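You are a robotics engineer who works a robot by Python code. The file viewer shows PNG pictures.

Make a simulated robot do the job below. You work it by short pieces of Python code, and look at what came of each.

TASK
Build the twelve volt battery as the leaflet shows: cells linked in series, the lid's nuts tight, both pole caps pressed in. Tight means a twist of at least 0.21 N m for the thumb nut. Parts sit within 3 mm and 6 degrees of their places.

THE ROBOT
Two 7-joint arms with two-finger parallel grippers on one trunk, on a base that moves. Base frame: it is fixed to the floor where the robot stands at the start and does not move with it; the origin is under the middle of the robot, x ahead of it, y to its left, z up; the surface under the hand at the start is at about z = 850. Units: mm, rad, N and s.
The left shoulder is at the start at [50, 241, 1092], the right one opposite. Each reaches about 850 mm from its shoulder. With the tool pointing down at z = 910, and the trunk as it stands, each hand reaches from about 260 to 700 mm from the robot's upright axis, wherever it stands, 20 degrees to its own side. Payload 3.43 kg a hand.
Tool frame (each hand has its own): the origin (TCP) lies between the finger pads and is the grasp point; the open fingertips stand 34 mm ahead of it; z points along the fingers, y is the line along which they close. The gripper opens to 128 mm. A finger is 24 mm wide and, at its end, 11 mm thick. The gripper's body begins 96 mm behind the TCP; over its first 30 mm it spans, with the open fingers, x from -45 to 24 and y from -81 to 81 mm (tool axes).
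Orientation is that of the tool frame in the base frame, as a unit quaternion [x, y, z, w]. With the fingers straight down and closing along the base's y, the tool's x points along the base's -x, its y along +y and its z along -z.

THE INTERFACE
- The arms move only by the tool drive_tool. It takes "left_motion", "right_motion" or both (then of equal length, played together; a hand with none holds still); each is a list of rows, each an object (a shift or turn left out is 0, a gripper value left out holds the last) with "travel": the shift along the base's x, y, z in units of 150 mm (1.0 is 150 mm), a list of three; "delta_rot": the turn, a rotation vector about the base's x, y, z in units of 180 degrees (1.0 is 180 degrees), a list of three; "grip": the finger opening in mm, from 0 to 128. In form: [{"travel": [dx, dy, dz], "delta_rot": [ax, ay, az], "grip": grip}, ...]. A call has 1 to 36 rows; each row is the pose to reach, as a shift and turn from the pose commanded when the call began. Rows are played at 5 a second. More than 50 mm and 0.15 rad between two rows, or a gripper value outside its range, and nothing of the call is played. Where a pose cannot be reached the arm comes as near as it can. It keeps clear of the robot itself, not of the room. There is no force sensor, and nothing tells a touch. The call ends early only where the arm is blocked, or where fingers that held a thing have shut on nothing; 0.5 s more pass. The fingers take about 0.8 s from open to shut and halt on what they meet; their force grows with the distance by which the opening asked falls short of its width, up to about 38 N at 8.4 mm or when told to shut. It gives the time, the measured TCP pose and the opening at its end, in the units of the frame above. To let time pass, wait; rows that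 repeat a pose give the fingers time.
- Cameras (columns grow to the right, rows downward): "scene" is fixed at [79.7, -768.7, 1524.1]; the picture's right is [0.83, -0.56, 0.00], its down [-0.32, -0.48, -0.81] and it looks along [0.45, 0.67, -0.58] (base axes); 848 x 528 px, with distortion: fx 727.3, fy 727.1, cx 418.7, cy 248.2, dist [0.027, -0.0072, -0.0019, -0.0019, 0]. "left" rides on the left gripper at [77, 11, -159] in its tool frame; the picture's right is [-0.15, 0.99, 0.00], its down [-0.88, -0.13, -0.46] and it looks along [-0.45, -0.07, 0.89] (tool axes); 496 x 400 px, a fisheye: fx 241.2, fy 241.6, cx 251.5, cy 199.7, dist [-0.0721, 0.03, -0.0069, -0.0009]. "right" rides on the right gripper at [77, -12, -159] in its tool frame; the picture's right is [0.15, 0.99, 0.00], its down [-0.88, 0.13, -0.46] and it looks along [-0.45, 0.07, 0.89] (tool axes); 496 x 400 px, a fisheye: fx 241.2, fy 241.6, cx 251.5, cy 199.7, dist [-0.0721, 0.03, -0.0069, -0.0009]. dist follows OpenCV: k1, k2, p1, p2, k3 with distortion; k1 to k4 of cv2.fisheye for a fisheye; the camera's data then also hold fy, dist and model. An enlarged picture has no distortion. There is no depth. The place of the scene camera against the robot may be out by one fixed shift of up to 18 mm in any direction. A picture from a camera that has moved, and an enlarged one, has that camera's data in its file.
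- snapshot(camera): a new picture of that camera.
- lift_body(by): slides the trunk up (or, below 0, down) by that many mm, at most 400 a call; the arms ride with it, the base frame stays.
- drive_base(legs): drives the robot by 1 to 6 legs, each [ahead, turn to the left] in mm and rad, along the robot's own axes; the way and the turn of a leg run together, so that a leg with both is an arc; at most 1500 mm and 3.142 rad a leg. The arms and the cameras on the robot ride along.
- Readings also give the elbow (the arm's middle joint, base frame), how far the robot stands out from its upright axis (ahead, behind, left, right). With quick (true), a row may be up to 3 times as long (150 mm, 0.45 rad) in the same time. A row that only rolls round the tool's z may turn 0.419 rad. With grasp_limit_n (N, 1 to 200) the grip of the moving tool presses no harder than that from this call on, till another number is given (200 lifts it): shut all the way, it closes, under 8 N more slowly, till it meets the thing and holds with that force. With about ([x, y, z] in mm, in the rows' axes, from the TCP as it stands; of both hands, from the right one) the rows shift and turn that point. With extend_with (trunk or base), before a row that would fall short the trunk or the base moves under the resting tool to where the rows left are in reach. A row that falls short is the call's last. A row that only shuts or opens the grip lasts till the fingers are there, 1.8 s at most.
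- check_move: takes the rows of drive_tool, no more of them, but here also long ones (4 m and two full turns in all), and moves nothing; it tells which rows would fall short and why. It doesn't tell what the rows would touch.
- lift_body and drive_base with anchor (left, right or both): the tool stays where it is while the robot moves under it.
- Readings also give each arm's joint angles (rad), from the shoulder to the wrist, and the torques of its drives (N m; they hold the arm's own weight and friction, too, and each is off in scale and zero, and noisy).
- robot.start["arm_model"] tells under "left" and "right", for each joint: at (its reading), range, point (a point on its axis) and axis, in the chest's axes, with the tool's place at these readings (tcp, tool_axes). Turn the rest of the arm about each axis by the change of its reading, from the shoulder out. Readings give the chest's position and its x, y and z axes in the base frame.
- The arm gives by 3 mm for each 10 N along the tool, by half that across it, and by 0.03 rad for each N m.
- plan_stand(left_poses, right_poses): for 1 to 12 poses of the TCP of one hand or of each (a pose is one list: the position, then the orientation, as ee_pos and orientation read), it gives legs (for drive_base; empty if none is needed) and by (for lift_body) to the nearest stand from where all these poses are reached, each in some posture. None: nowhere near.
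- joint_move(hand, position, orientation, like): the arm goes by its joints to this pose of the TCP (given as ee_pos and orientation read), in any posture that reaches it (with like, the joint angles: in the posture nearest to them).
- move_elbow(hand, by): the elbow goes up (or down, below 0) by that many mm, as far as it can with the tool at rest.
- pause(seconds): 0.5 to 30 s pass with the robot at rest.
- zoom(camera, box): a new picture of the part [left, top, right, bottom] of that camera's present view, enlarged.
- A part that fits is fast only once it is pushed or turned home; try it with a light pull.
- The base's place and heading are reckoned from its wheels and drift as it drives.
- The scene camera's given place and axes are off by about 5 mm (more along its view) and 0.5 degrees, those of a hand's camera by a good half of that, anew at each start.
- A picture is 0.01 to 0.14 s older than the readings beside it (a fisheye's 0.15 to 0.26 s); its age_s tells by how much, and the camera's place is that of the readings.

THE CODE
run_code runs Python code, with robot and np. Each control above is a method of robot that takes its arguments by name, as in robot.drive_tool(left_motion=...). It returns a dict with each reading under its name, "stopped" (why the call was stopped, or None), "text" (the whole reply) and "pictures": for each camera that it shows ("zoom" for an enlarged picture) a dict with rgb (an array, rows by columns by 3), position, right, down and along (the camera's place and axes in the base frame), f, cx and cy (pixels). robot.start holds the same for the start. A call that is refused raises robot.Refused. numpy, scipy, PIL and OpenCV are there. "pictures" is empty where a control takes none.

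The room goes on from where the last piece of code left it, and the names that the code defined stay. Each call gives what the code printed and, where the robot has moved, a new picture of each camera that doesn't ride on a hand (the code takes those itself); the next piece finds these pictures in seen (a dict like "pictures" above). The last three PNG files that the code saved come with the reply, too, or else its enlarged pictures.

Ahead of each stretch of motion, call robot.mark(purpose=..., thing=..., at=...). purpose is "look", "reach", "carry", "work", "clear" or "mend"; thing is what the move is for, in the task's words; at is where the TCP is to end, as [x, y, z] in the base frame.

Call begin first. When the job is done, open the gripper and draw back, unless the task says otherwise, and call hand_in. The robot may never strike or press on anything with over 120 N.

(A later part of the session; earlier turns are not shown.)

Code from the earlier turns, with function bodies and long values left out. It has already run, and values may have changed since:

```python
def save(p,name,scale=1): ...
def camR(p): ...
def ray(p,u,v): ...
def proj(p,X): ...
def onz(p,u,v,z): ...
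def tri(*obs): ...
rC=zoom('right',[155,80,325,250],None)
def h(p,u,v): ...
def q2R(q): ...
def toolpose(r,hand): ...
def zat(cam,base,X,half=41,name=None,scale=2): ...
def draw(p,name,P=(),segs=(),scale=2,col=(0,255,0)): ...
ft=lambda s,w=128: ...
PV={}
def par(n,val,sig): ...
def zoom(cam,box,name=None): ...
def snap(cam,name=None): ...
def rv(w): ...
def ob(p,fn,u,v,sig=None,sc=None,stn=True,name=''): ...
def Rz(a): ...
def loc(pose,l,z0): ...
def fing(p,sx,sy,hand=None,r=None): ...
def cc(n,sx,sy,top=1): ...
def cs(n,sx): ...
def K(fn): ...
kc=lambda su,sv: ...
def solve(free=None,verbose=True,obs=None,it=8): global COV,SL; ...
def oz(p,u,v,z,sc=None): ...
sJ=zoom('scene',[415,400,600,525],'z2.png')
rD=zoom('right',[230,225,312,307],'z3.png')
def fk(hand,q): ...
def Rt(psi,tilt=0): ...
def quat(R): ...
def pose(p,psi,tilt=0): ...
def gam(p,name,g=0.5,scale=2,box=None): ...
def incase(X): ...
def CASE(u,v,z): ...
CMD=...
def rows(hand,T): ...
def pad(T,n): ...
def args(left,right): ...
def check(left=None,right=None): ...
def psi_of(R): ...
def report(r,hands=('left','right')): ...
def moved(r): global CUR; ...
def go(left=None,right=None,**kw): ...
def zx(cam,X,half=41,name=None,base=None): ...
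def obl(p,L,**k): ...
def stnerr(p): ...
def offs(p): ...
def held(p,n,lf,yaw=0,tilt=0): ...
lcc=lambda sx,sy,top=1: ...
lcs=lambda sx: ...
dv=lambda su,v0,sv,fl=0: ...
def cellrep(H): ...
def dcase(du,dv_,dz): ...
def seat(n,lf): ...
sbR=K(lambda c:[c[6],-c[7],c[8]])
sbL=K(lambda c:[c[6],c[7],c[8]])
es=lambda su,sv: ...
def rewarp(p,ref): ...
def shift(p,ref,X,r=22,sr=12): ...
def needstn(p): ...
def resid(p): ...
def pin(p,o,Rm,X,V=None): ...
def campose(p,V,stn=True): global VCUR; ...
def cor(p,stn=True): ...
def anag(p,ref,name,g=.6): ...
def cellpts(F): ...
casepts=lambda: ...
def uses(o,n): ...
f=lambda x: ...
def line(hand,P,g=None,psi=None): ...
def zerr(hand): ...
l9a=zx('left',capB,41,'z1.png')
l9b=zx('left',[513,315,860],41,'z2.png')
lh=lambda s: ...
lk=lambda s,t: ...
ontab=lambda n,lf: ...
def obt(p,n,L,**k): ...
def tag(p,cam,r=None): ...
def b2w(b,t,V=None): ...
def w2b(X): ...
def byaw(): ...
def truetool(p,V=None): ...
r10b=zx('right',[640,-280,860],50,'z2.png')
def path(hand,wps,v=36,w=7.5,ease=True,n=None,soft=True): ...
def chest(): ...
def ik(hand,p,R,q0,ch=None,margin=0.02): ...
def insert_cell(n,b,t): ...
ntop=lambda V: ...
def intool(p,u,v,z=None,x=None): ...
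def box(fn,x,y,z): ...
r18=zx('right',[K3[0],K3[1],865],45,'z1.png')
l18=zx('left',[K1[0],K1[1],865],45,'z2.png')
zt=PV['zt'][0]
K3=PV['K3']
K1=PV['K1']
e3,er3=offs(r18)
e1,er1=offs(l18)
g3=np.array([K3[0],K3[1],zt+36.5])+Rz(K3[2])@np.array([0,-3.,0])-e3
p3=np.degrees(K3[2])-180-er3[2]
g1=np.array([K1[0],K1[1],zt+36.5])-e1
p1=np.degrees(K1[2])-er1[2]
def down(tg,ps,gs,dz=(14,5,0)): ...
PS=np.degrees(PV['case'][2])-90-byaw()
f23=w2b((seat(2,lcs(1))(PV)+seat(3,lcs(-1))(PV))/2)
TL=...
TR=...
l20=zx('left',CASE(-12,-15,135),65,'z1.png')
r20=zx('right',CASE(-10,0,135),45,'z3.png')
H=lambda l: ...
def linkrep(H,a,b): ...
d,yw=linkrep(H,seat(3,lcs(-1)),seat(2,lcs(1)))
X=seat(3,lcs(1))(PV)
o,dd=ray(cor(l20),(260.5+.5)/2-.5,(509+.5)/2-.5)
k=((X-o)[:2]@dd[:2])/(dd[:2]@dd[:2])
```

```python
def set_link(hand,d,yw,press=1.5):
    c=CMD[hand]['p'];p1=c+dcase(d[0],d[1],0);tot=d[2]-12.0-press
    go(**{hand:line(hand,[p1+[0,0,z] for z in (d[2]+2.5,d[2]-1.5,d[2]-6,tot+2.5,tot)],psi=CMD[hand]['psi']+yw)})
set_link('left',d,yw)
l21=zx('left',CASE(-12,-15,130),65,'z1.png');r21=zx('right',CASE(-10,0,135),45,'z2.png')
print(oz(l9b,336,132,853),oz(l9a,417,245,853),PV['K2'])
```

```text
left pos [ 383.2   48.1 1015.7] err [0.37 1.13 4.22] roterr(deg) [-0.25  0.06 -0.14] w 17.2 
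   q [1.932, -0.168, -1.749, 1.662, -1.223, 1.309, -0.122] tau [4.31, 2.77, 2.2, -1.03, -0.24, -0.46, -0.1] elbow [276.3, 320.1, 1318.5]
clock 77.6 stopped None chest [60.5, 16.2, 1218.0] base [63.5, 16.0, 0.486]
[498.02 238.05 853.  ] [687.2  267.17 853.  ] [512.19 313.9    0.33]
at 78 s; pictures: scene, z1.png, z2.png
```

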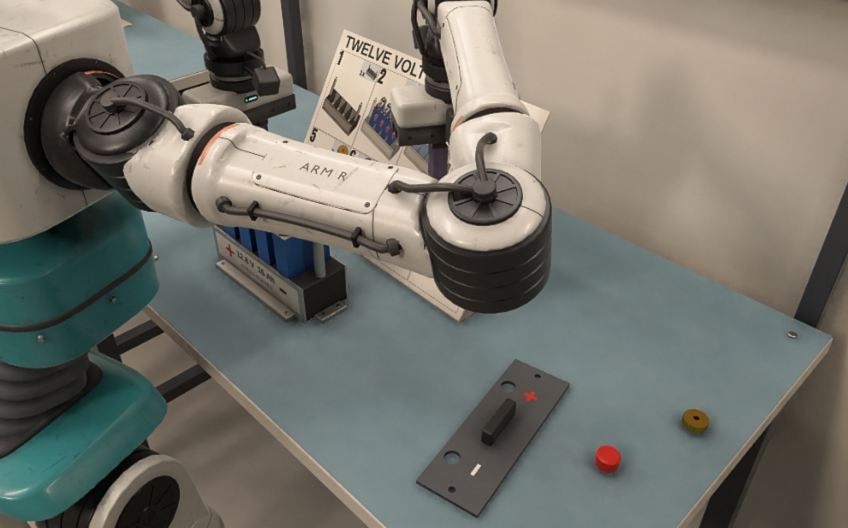

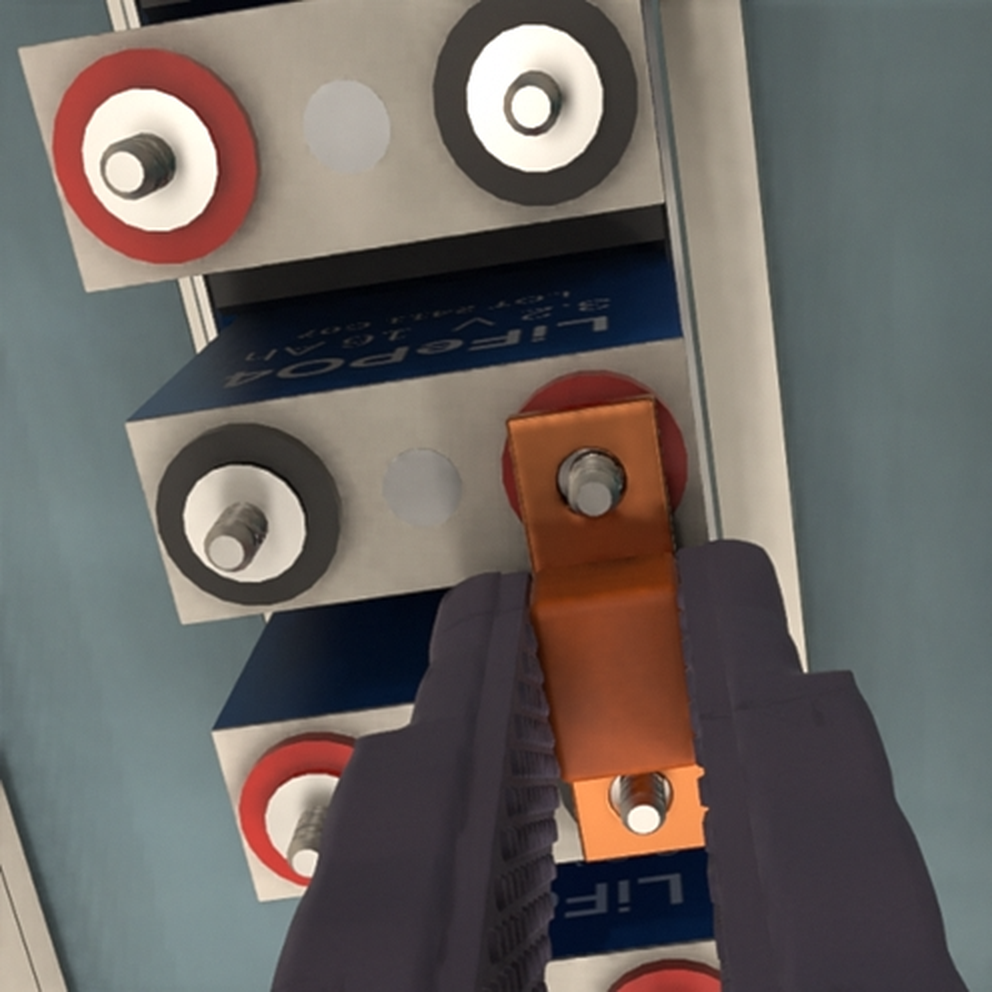

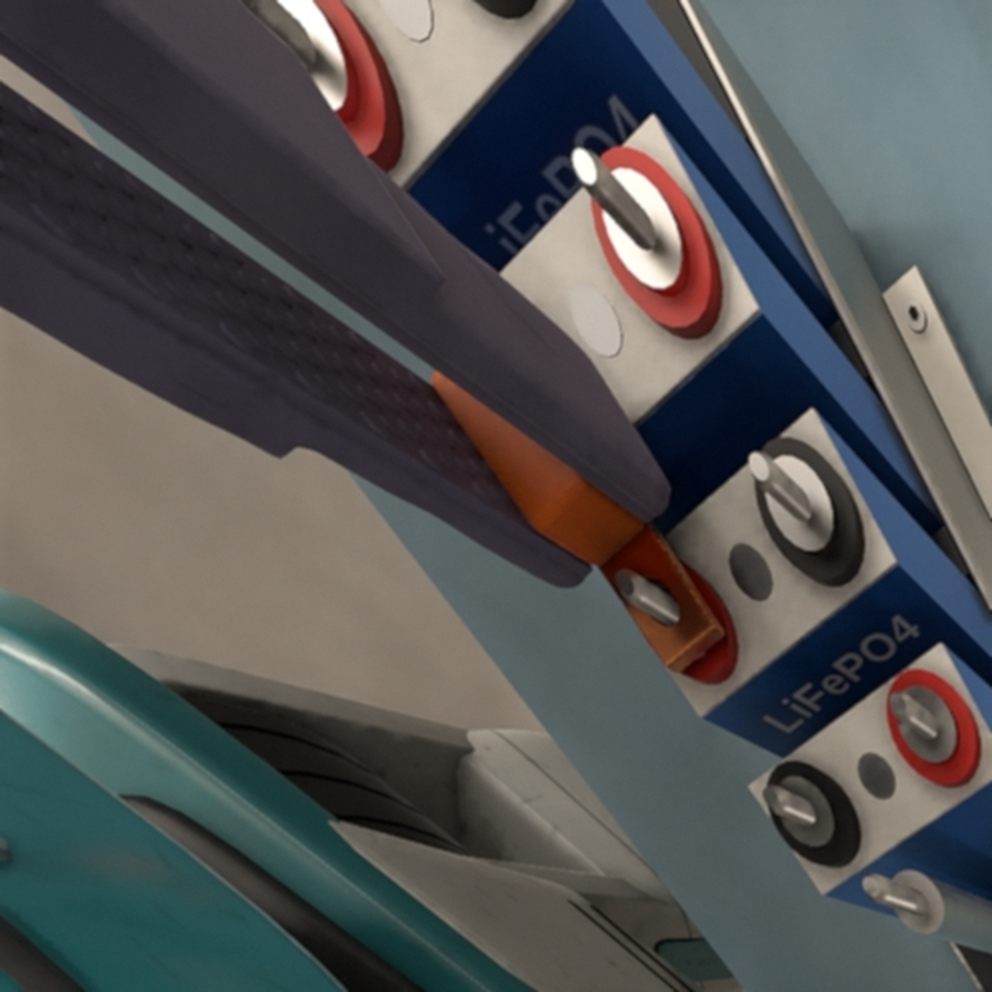

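```python
c=CMD['left']['p'];K2=PV['K2']
robot.mark(purpose='clear',thing='link',at=(c+[0,0,55]).tolist())
go(left=line('left',[c],g=32))
d2=w2b(np.array([K2[0],K2[1],0])+Rz(K2[2])@np.array([0,2.,0]));psi2=np.degrees(K2[2])-byaw()
b34=w2b((seat(3,lcs(1))(PV)+seat(4,lcs(-1))(PV))/2)
TL=path('left',[([c[0],c[1],1045],None,None),([400,100,1072],91,None),([440,215,1062],62,36),([485,305,1005],30,40),([d2[0]-3,d2[1]+3,950],psi2,40),([d2[0],d2[1],912],psi2,40)])
TR=path('right',[([485,-115,1066],-98,None),([b34[0]+8,b34[1]-14,1060],PS,None),([b34[0],b34[1],b34[2]+42],PS,None)],n=len(TL))
print(np.c_[TR[:,:5],TL[:,:5]])
if 'every row' in check(TL,TR)['text']:
    robot.mark(purpose='carry',thing='link',at=[float(b34[0]),float(b34[1]),float(b34[2]+26)])
    go(TL,TR)
    r22=zx('right',CASE(12,-28,135),65,'z1.png');l22=zx('left',[K2[0],K2[1],865],45,'z2.png');s22=zx('scene',CASE(0,-20,135),41,'z3.png')
```

```text
left pos [ 382.1   48.1 1009.5] err [-0.73  1.13 -1.98] roterr(deg) [-0.23 -0.1   0.02] w 32.0 
   q [1.927, -0.169, -1.758, 1.667, -1.232, 1.3, -0.112] tau [7.06, 5.64, 5.68, -1.9, -0.18, -0.15, -0.07] elbow [277.7, 322.7, 1317.2]
clock 78.5 stopped None chest [61.0, 16.1, 1217.6] base [63.5, 16.0, 0.486]
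[[ 521.12 -192.41 1060.93 -110.74    0.    382.83   46.97 1028.42  100.69   32.  ]
 [ 514.62 -179.45 1062.38 -108.59    0.    384.78   53.08 1054.95   99.64   32.  ]
 [ 507.13 -164.09 1063.83 -106.05    0.    394.16   82.19 1069.02   94.45   32.  ]
 [ 499.84 -148.61 1064.95 -103.5     0.    404.66  114.09 1071.82   87.98   32.11]
 [ 492.78 -133.   1065.69 -100.94    0.    414.67  144.62 1070.33   80.92   32.91]
 [ 485.96 -117.27 1065.99  -98.37    0.    424.09  172.66 1067.84   73.87   34.07]
 [ 479.53 -101.37 1065.94  -95.66    0.    433.44  198.58 1064.59   66.81   35.28]
 [ 473.55  -85.3  1065.72  -92.72    0.    443.09  222.44 1060.49   59.75   36.31]
 [ 467.81  -69.15 1065.34  -89.7     0.    452.39  245.72 1052.99   52.69   37.41]
 [ 462.18  -52.96 1064.76  -86.7     0.    461.6   267.82 1041.78   45.64   38.54]
 [ 456.52  -36.8  1063.92  -83.86    0.    471.34  287.35 1027.2    38.58   39.48]
 [ 450.65  -20.73 1062.72  -81.38    0.    482.36  302.53 1009.31   31.52   39.98]
 [ 444.21   -4.96 1060.82  -79.72    0.    495.48  312.01  986.82   24.46   40.  ]
 [ 438.34    6.55 1051.33  -79.59    0.    507.88  317.8   956.28   18.96   40.  ]
 [ 435.85   10.81 1039.46  -79.59    0.    511.19  317.41  931.12   18.73   40.  ]
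 [ 434.62   12.71 1032.99  -79.59    0.    511.98  315.96  917.68   18.73   40.  ]
 [ 434.14   13.4  1030.56  -79.59    0.    512.07  315.14  912.67   18.73   40.  ]
 [ 434.08   13.49 1030.23  -79.59    0.    512.07  315.02  912.     18.73   40.  ]]
every row is in reach
left pos [510.9 314.6 912.5] err [-1.17 -0.42  0.5 ] roterr(deg) [ 0.19  0.26 -0.09] w 39.0 
   q [1.555, 0.218, -1.78, 1.203, -1.506, 1.372, -2.32] tau [10.51, 0.33, 5.26, -0.95, -0.11, -0.1, -0.11] elbow [244.5, 440.7, 1208.5]
right pos [ 433.1   12.4 1029.6] err [-0.98 -1.09 -0.63] roterr(deg) [ 0.32  0.03 -0.11] w 17.3 
   q [1.995, 0.867, -1.84, 2.292, -1.328, 1.433, 0.106] tau [8.75, -1.2, 4.61, -1.27, 0.03, 0.07, 0.0] elbow [497.0, -281.5, 1300.2]
clock 82.4 stopped None chest [62.2, 14.9, 1216.6] base [63.5, 16.0, 0.486]
at 82 s; pictures: scene, z1.png, z2.png, z3.png
```

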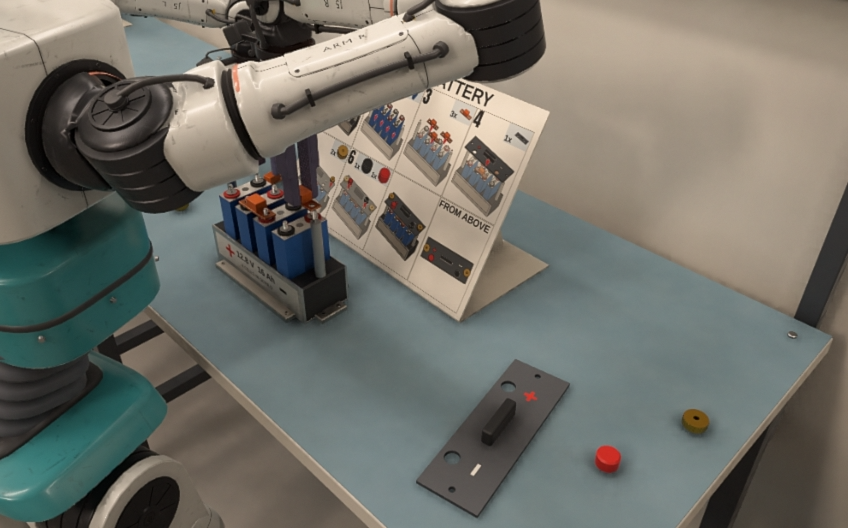

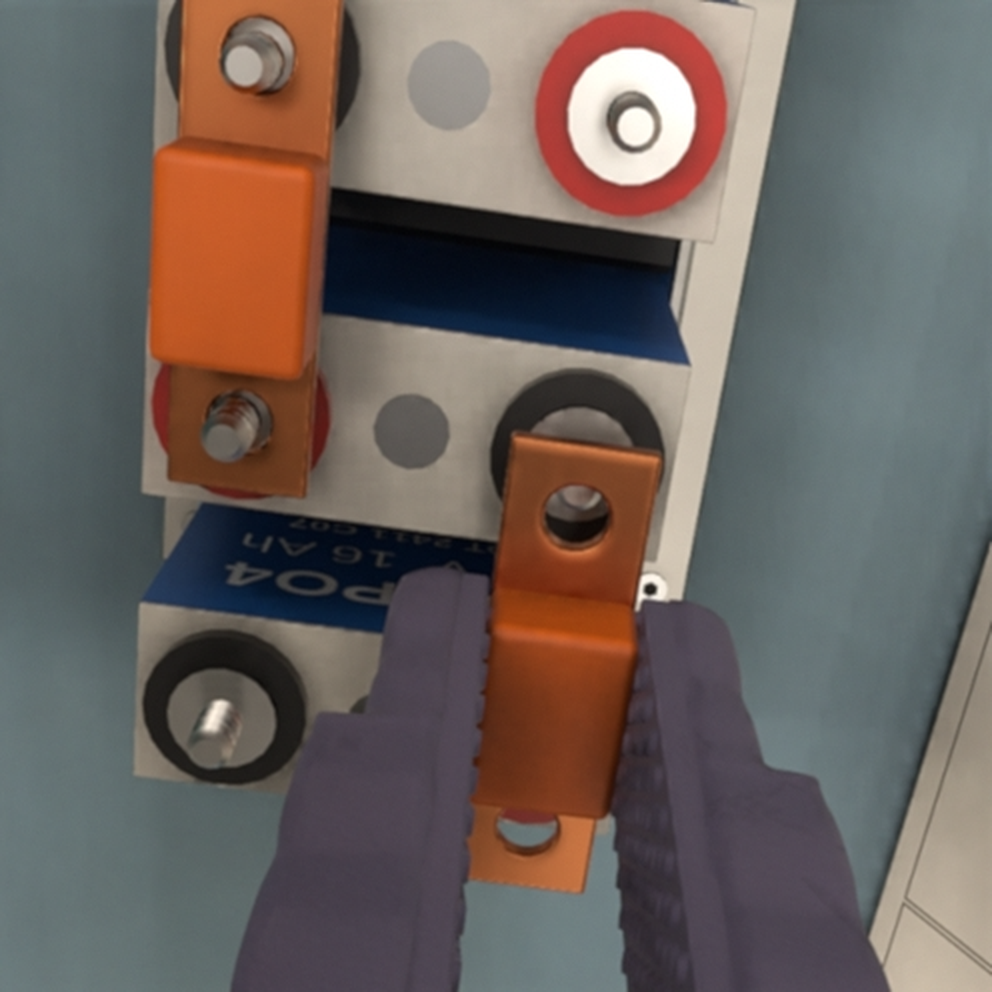

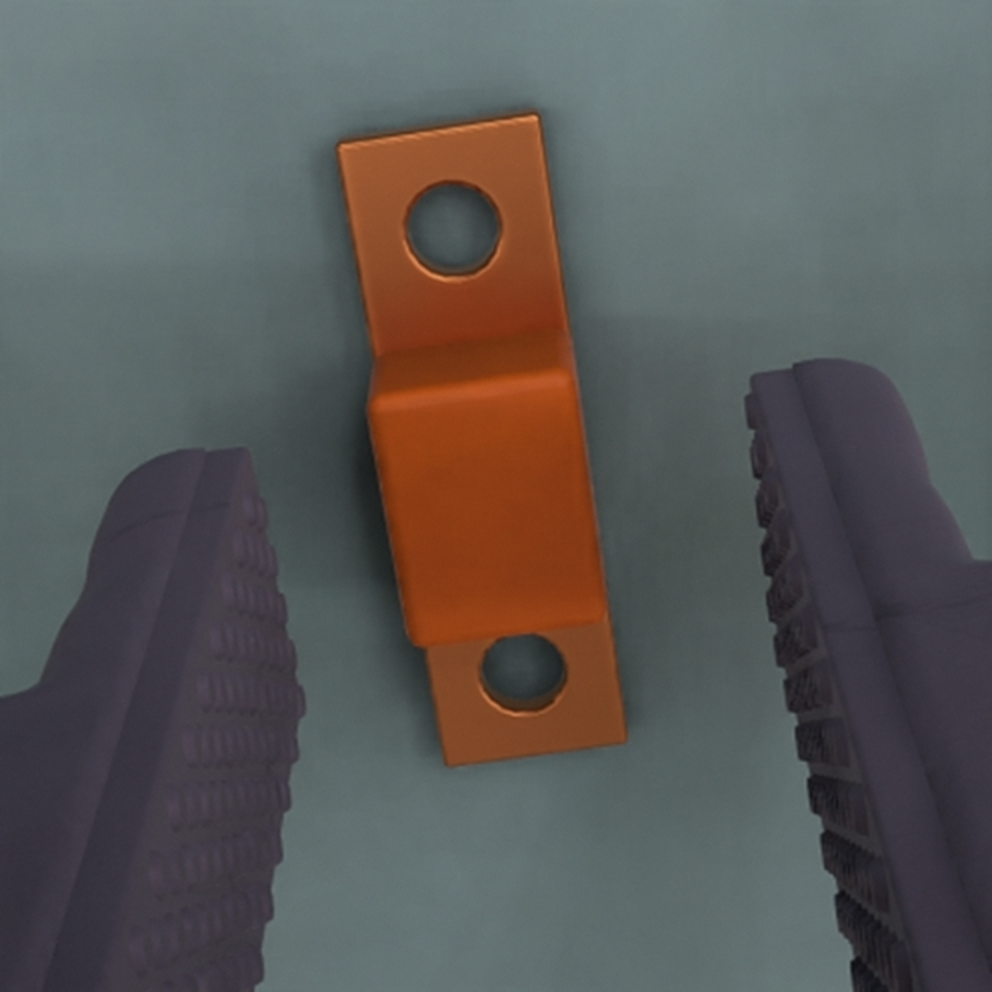

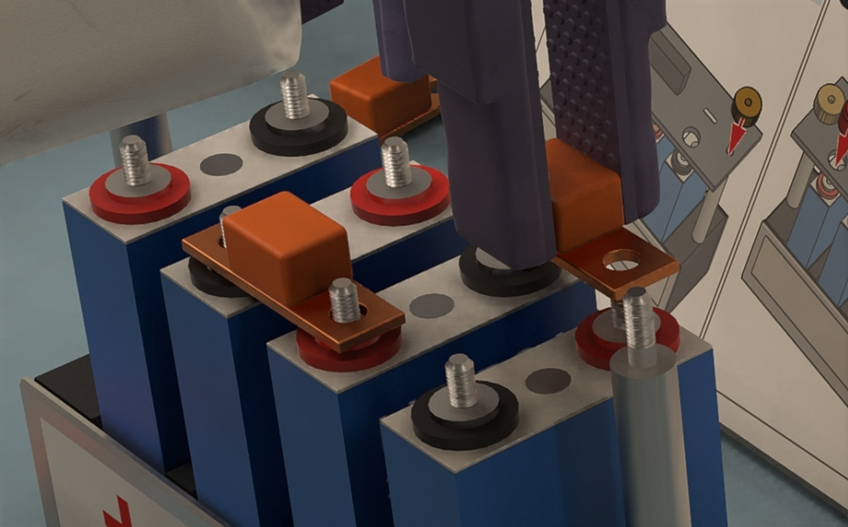

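```python
par('hK3',[0,0,-36.5,0,0,0],[.5,2,1.2,.01,.01,.01])
H=lambda l:held(r22,'hK3',l,yaw=90)
obl(r22,[(H(lh(1)),576.5,517),(H(lh(-1)),527.5,829),(H(lk(1,1)),513,432),(H(lk(1,-1)),661,452),(H(lk(-1,-1)),583,893),
 (seat(2,lcs(-1)),636,128),(seat(2,lcs(1)),242,66),(seat(2,lcs(0)),449,85),(seat(2,lcc(-1,1)),713,242),(seat(2,lcc(-1,-1)),754,6),
 (seat(3,lcs(-1)),224,443),(seat(3,lcs(0)),411.5,431),(seat(3,lcc(1,1)),690,365),(seat(3,lcc(-1,-1)),142,493),(seat(4,lcc(1,-1)),141,601),(seat(4,lcc(1,1)),135,776),(sbR,651,589)])
obl(s22,[(H(lh(-1)),622,259.5),(H(lk(-1,1)),615,293),(H(lk(-1,-1)),679,263),(seat(1,lcs(0)),221.5,164),(seat(1,lcc(-1,1)),63,200),(seat(1,lcc(-1,-1)),128,243),(seat(1,lcc(1,-1)),379,135),(seat(3,lcs(0)),431,305.5),(seat(4,lcs(0)),548,381)],sig=1.5)
obt(l22,'K2',[(lh(-1),453,230),(lh(1),523,672.5),(lk(-1,-1),336,143),(lk(-1,1),538,112),(lk(1,-1),446,768),(lk(1,1),627,742)],sig=1.2)
solve(verbose=['hK3','S1','S2','S3','S4','K2',l22['stn'],r22['stn']],it=3)
d,yw=linkrep(H,seat(3,lcs(1)),seat(4,lcs(-1)))
e2,er2=offs(l22);print(e2,er2)
```

```text
S3 [ -0.5664 -20.9325   0.0009   3.0378] +- [0.095 0.124 0.002 0.175]
S4 [ -0.504  -63.7118  -0.0031   3.091 ] +- [0.096 0.142 0.002 0.187]
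K2 [512.2616 313.8783   0.3274] +- [0.625 0.69  0.003]
S2 [-0.6747 21.5296  0.0006  3.0723] +- [0.148 0.178 0.003 0.233]
S1 [ 0.9551 64.8449  0.0133  2.6592] +- [0.748 1.333 0.006 0.889]
hK3 [ -0.0441  -0.8684 -36.8829  -0.0096  -0.0009   0.0025] +- [0.129 0.257 0.652 0.008 0.009 0.003]
stn_right33 [ 0.5962  0.102   0.0045 -0.0012 -0.001  -0.0022] +- [0.486 0.527 0.482 0.002 0.002 0.002]
stn_left33 [ 0.0433  0.4733 -0.8284  0.0001  0.0003  0.0008] +- [0.681 0.639 0.789 0.003 0.003 0.003]
rms 0.5852531650561994
holes [ 21.07 -22.44 142.28] [ 20.99 -65.34 142.51] studs [ 21.45 -20.91 138.  ] [ 21.52 -63.78 138.05]
need [ 0.46  1.55 -4.37] 0.20095103225594357
[-1.55  0.87 -0.33] [0.2  0.28 0.05]
at 82 s; pictures: none, as the robot has not moved
```

```python
def link_rows(hand,d,yw):
    c=CMD[hand]['p'];p1=c+dcase(d[0],d[1],0);tot=d[2]-11.7
    return line(hand,[p1+[0,0,z] for z in (d[2]+2.5,d[2]-1.5,d[2]-5.5,tot+2.5,tot)],psi=CMD[hand]['psi']+yw)
zt=PV['zt'][0];K2=PV['K2']
g2=np.array([K2[0],K2[1],zt+36.8])+Rz(K2[2])@np.array([0,1.,0])-e2; p2=np.degrees(K2[2])-er2[2]
TL=down(g2,p2,(40,36,32,32,32),dz=(21,14,7,2,0))[:-1]
go(TL,link_rows('right',d,yw))
r23=zx('right',CASE(12,-28,135),65,'z1.png');s23=zx('scene',CASE(0,-20,135),41,'z2.png')
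par('lid',[112,37.5,4,100,64.5,22],3);par('LID',[486.6,-352.1,.379],[20,20,.5])
ldh=lambda s:(lambda V:[s*V['lid'][3],0,V['lid'][2]])
ldb=lambda s:(lambda V:[s*V['lid'][4],V['lid'][5],V['lid'][2]])
ldc=lambda s,t:(lambda V:[s*V['lid'][0],t*V['lid'][1],V['lid'][2]])
obt(rC,'LID',[(ldc(-1,-1),254,186),(ldc(-1,1),568,100),(ldc(1,1),737,890),(ldc(1,-1),501,937),(ldh(-1),423,198),(ldh(1),609.5,883),(ldb(-1),551,327.5),(ldb(1),656.5,771)])
obt(sJ,'LID',[(ldh(-1),189.5,377.5),(ldb(-1),190.5,241.5),(ldc(-1,-1),297,487)])
obt(r10b,'LID',[(ldh(1),909,527),(ldc(1,-1),909,254),(ldc(1,1),803,732)])
obt(rD,'LID',[(ldh(1),345,92),(ldc(1,-1),116,206),(ldc(1,1),617,108)])
solve(verbose=['lid','LID'],it=2)
s23b=zx('scene',[487,-352,860],55)
draw(cor(s23b),'z3.png',segs=box(lambda l:loc(PV['LID'],l,PV['zt'][0]),(-30,30),(-7,7),(4,26)))
print('small hole',np.linalg.norm(oz(rC,406,200,854.5)-oz(rC,440,196,854.5)),'big',np.linalg.norm(oz(rC,513,330,854.5)-oz(rC,589,325,854.5)))
```

```text
left pos [514.6 314.5 887.1] err [ 1.11  0.54 -0.35] roterr(deg) [ 0.19  0.26 -0.06] w 31.8 
   q [1.511, 0.194, -1.796, 1.157, -1.527, 1.337, -2.335] tau [10.77, 0.95, 4.99, -0.37, -0.14, -0.07, -0.09] elbow [246.5, 433.7, 1193.0]
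right pos [ 433.5   13.9 1014.8] err [-0.74 -1.2   0.63] roterr(deg) [ 0.25 -0.06  0.1 ] w 17.3 
   q [1.958, 0.857, -1.859, 2.295, -1.377, 1.408, 0.11] tau [8.34, -1.2, 3.85, -0.72, 0.23, 0.13, 0.02] elbow [499.5, -276.2, 1294.1]
clock 83.9 stopped None chest [62.1, 15.0, 1216.6] base [63.5, 16.0, 0.486]
lid [111.7232  37.7854   4.282   99.8843  64.4228  22.0164] +- [0.201 0.116 0.435 0.212 0.263 0.251]
LID [ 486.8866 -351.8389    0.3805] +- [0.453 0.465 0.001]
rms 0.5810260789035092
small hole 8.062601334896838 big 18.706073752688912
at 84 s; pictures: scene, z1.png, z2.png, z3.png
```

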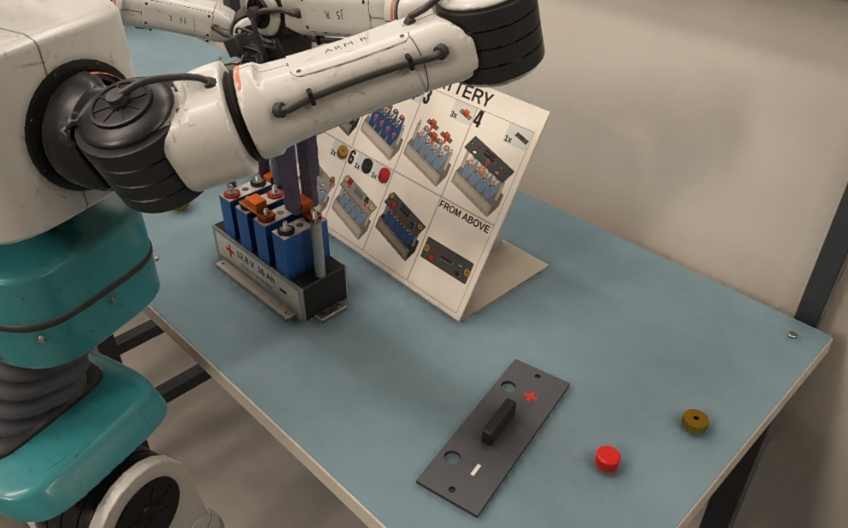

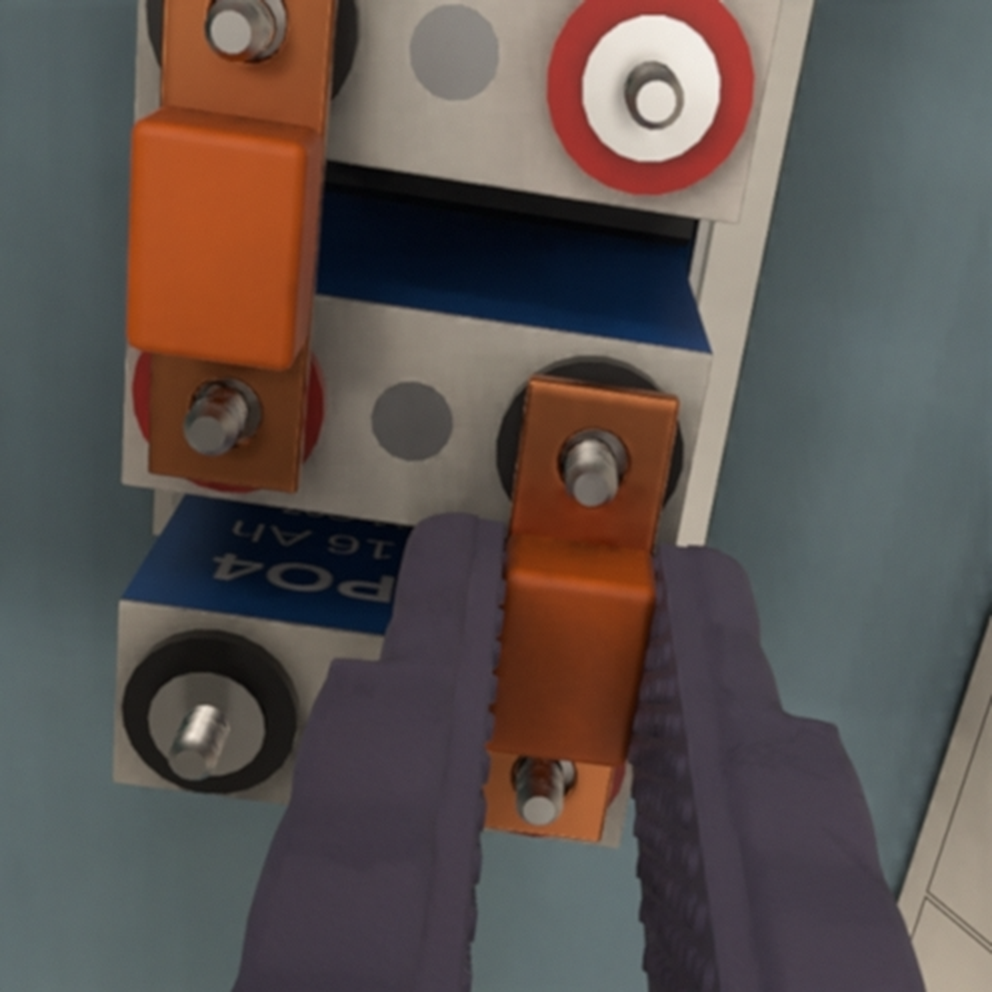

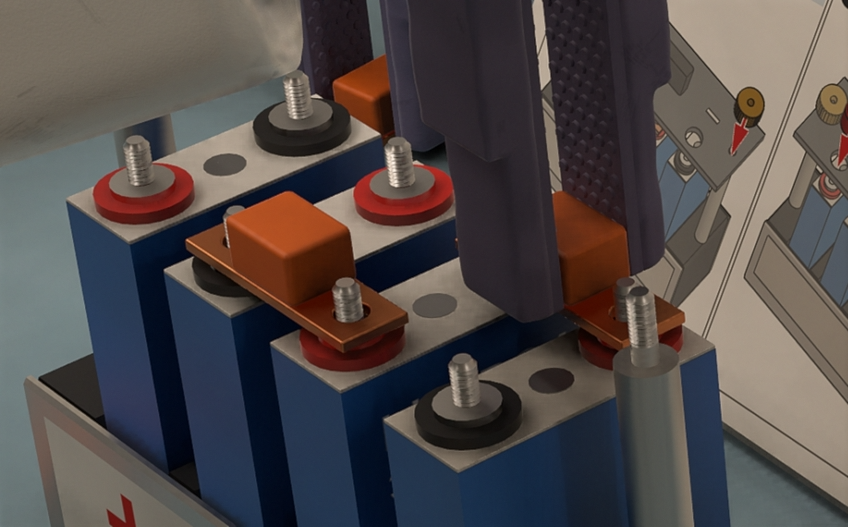

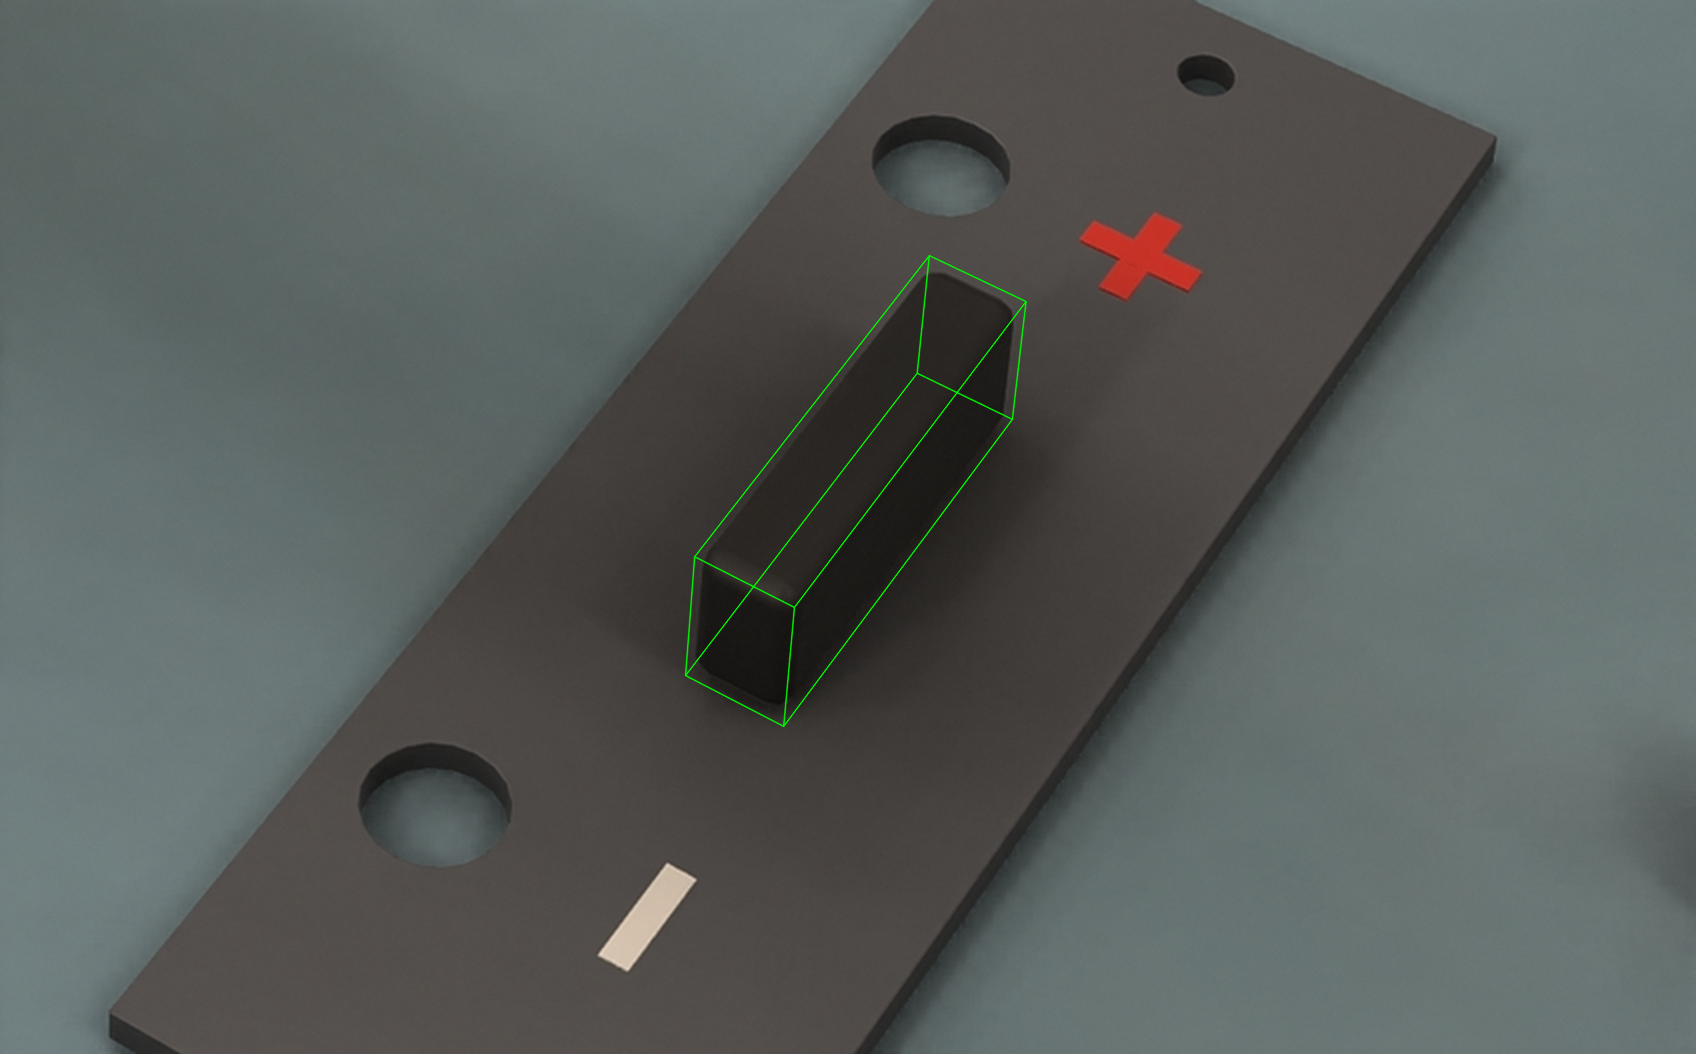

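```python
cl=CMD['left']['p'];cr=CMD['right']['p']
robot.mark(purpose='clear',thing='link',at=(cr+[0,0,55]).tolist())
r=go(line('left',[cl],g=0),line('right',[cr],g=32))
LD=PV['LID'];dl=w2b([LD[0],LD[1],0]);psiL=np.degrees(LD[2])-180-byaw()
b12=w2b((seat(1,lcs(1))(PV)+seat(2,lcs(-1))(PV))/2)
TR=path('right',[([cr[0],cr[1],1045],None,None),([cr[0]+12,cr[1]-40,1070],-88,None),([478,-170,1055],-118,34),([486,-315,1000],-150,36),([dl[0],dl[1]+3,955],psiL,36),([dl[0],dl[1],920],psiL,36)])
TL=path('left',[([cl[0],cl[1],915],None,None),([cl[0]-22,cl[1]-4,1000],32,None),([450,225,1058],66,None),([b12[0]+3,b12[1]+25,1062],PS+174,None),([b12[0],b12[1],b12[2]+42],PS+180,None)],n=len(TR))
print(np.c_[TR[:,:5],TL[:,:5]])
if 15<r['left_gripper_width']<19 and 'every row' in check(TL,TR)['text']:
    robot.mark(purpose='carry',thing='link',at=[float(b12[0]),float(b12[1]),float(b12[2]+26)])
    go(TL,TR)
    l24=zx('left',CASE(12,30,135),65,'z1.png');r24=zx('right',loc(LD,[45,0,4],zt),85,'z2.png');s24=zx('scene',CASE(0,30,135),41,'z3.png')
```

```text
left pos [514.5 314.4 887. ] err [ 1.01  0.44 -0.45] roterr(deg) [ 0.19  0.26 -0.06] w 17.1 
   q [1.511, 0.195, -1.796, 1.157, -1.527, 1.337, -2.335] tau [10.56, 1.37, 5.11, -0.32, -0.09, -0.06, -0.12] elbow [246.5, 433.7, 1193.0]
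right pos [ 433.1   15.3 1013.8] err [-1.14  0.2  -0.37] roterr(deg) [-0.01  0.16  0.26] w 32.4 
   q [1.957, 0.852, -1.861, 2.288, -1.374, 1.412, 0.108] tau [9.04, -1.79, 4.55, -1.13, 0.01, 0.05, 0.0] elbow [499.9, -273.4, 1292.5]
clock 85.1 stopped None chest [62.2, 14.9, 1216.6] base [63.5, 16.0, 0.486]
[[ 434.24   15.1  1031.79  -79.38   32.    513.49  313.96  904.31   18.71    0.  ]
 [ 437.13    5.93 1058.07  -81.37   32.    511.99  313.77  932.89   19.56    0.  ]
 [ 446.37  -25.39 1070.    -88.1    32.    504.27  312.65  965.66   24.04    0.  ]
 [ 455.5   -59.41 1068.74  -95.19   32.22  493.36  310.48  995.81   30.76    0.  ]
 [ 464.25  -93.43 1065.7  -102.14   32.71  483.45  303.21 1016.45   37.78    0.  ]
 [ 471.8  -127.59 1061.44 -109.13   33.31  474.44  287.79 1032.49   44.81    0.  ]
 [ 477.2  -162.04 1056.29 -116.31   33.88  465.97  268.23 1044.87   51.83    0.  ]
 [ 480.15 -196.33 1049.75 -123.65   34.4   457.89  246.82 1053.56   58.85    0.  ]
 [ 482.5  -230.16 1040.41 -130.99   34.97  450.13  225.36 1057.97   65.88    0.  ]
 [ 484.35 -263.19 1028.26 -138.26   35.51  442.46  203.   1059.55   72.9     0.  ]
 [ 485.61 -294.85 1012.86 -145.37   35.9   434.94  178.29 1060.76   79.93    0.  ]
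 [ 486.06 -323.83  992.89 -152.15   36.    428.01  151.99 1061.61   86.95    0.  ]
 [ 486.17 -345.99  965.75 -157.68   36.    422.43  124.61 1062.     93.98    0.  ]
 [ 486.18 -351.53  940.06 -158.29   36.    420.07  107.37 1046.78   98.21    0.  ]
 [ 486.18 -352.48  925.99 -158.29   36.    419.39  100.75 1035.05   99.76    0.  ]
 [ 486.18 -352.57  920.71 -158.29   36.    419.19   98.22 1030.68  100.34    0.  ]
 [ 486.18 -352.58  920.   -158.29   36.    419.16   97.88 1030.1   100.41    0.  ]]
every row is in reach
left pos [ 418.6   99.8 1029.4] err [-0.56  1.92 -0.7 ] roterr(deg) [-0.43  0.21  0.14] w 17.1 
   q [1.887, -0.051, -1.721, 1.597, -1.25, 1.401, -0.276] tau [8.01, 3.57, 5.68, -2.18, -0.16, -0.11, -0.06] elbow [271.4, 357.3, 1309.3]
right pos [ 485.6 -353.6  919.2] err [-0.58 -1.02 -0.8 ] roterr(deg) [ 0.25 -0.07  0.08] w 35.1 
   q [1.742, 2.136, -1.878, 2.145, -1.735, 1.482, 0.133] tau [-1.01, -1.65, 4.96, 1.35, -0.05, 0.0, -0.01] elbow [213.2, -479.9, 1182.8]
clock 88.8 stopped None chest [62.3, 15.0, 1216.2] base [63.5, 16.0, 0.486]
at 89 s; pictures: scene, z1.png, z2.png, z3.png
```

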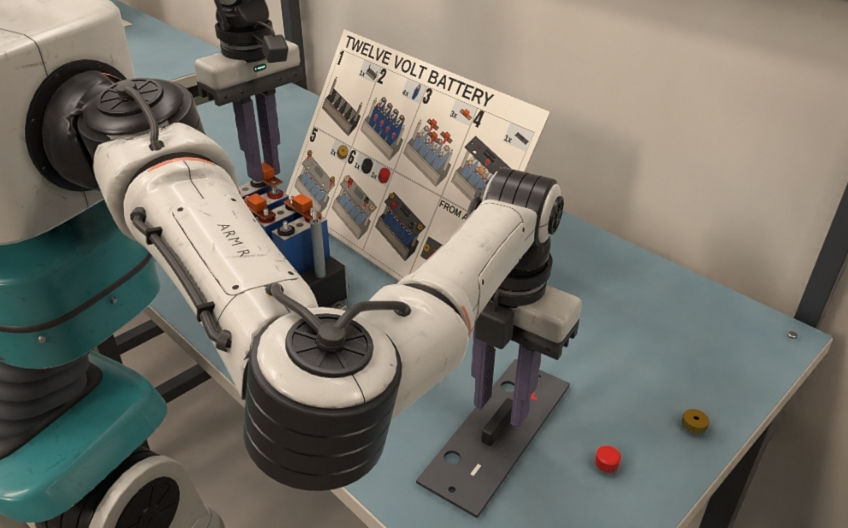

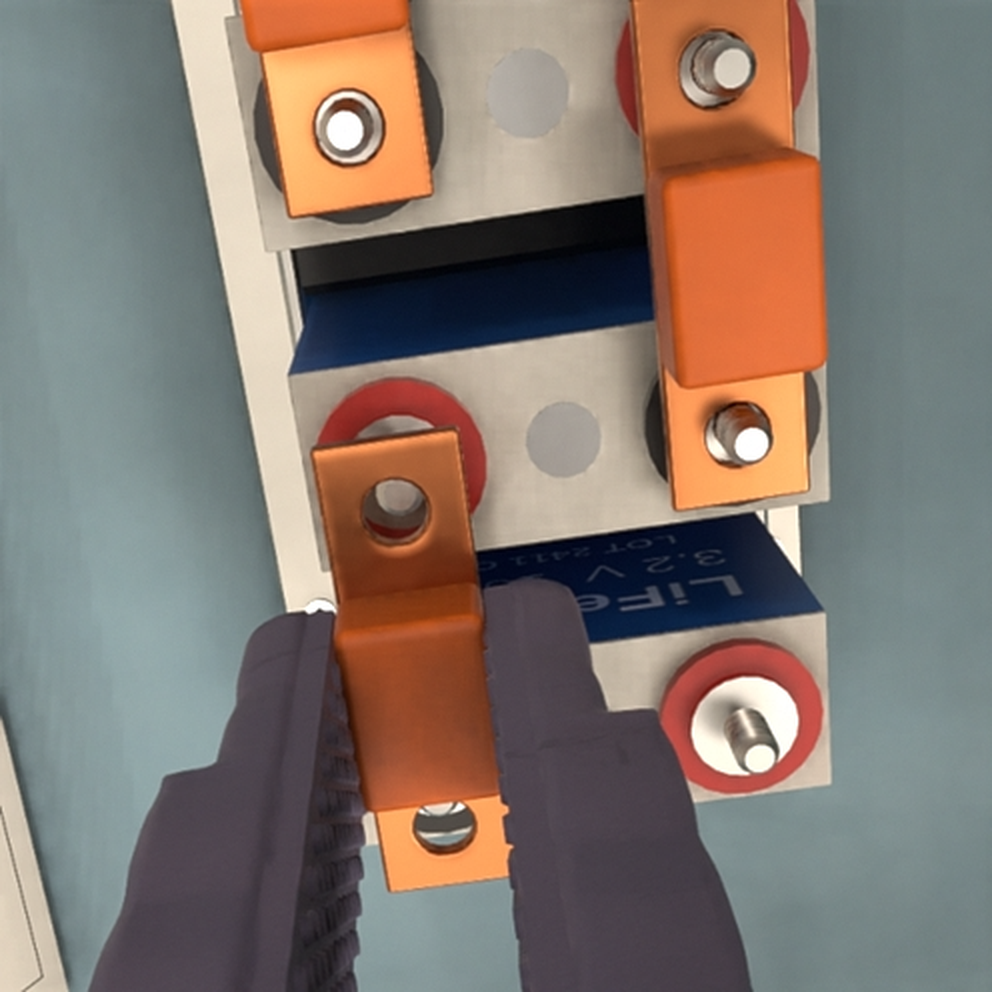

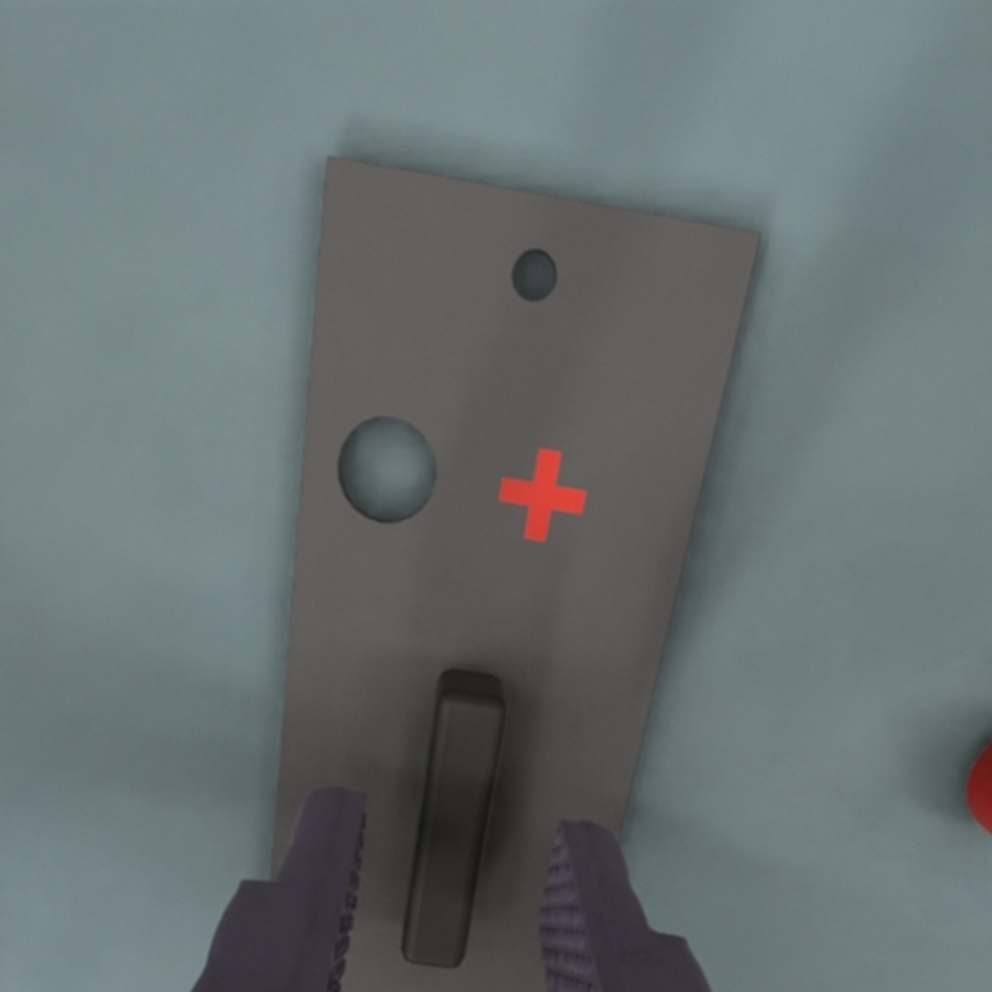

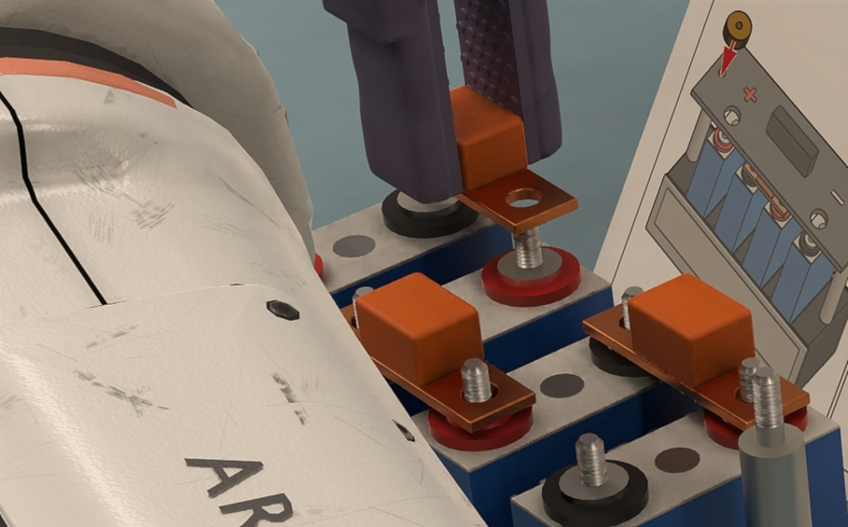

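```python
par('hK2',[0,0,-36.5,0,0,0],[.5,2,1.2,.01,.01,.01])
H=lambda l:held(l24,'hK2',l,yaw=90)
obl(l24,[(H(lh(1)),396.5,512),(H(lh(-1)),445,828),(H(lk(1,1)),310,449),(H(lk(1,-1)),460,427),(H(lk(-1,1)),389,892),
 (seat(3,lcs(1)),345,131),(seat(3,lcs(-1)),731,71),(seat(3,lcs(0)),527.5,93),(seat(3,lcc(1,1)),266,252),
 (seat(2,lcs(1)),751,445),(seat(2,lcs(0)),563.5,439),(seat(2,lcc(-1,1)),289,374),(seat(2,lcc(1,-1)),830,501),
 (seat(1,lcs(-1)),760,758),(seat(1,lcc(-1,-1)),826,611),(seat(1,lcc(-1,1)),831,783)])
obl(s24,[(H(lh(1)),524.5,198),(H(lk(1,-1)),513,224),(H(lk(1,1)),577,199),(seat(1,lcs(0)),353.5,246)],sig=2)
obt(r24,'LID',[(ldh(1),534.5,275),(ldb(1),387,469),(ldc(1,1),328,155),(ldc(1,-1),761,233)])
solve(verbose=['hK2','S1','S2','LID',l24['stn'],r24['stn']],it=3)
d,yw=linkrep(H,seat(2,lcs(-1)),seat(1,lcs(1)))
eL,erL=offs(r24);print(eL,erL)
r24b=zx('right',[555,-454,862],41,'z1.png');s24b=zx('scene',[555,-454,862],41,'z2.png')
```

```text
S2 [-0.6137 21.5138 -0.0008  3.0314] +- [0.129 0.159 0.003 0.224]
S1 [ 0.5803 64.2664  0.0093  3.0883] +- [0.179 0.308 0.005 0.266]
LID [ 486.9417 -351.8537    0.3803] +- [0.451 0.462 0.001]
hK2 [  0.1526   1.1955 -36.6319  -0.0101  -0.001   -0.0024] +- [0.136 0.256 0.639 0.007 0.01  0.003]
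stn_left36 [ 0.2388 -0.7486  0.6426  0.0016 -0.0001  0.0022] +- [0.478 0.493 0.505 0.003 0.003 0.002]
stn_right36 [ 0.1384 -0.0935  0.4865  0.     -0.0002  0.0007] +- [0.622 0.597 0.934 0.003 0.003 0.002]
rms 0.5858481384514034
holes [ 21.83  21.69 143.07] [ 21.74  64.59 143.29] studs [ 21.39  21.5  137.99] [ 22.58  64.47 138.05]
need [ 0.2  -0.15 -5.16] -1.704473784719994
[ 0.42 -0.49 -0.31] [ 0.25 -0.08  0.23]
at 89 s; pictures: z1.png, z2.png
```

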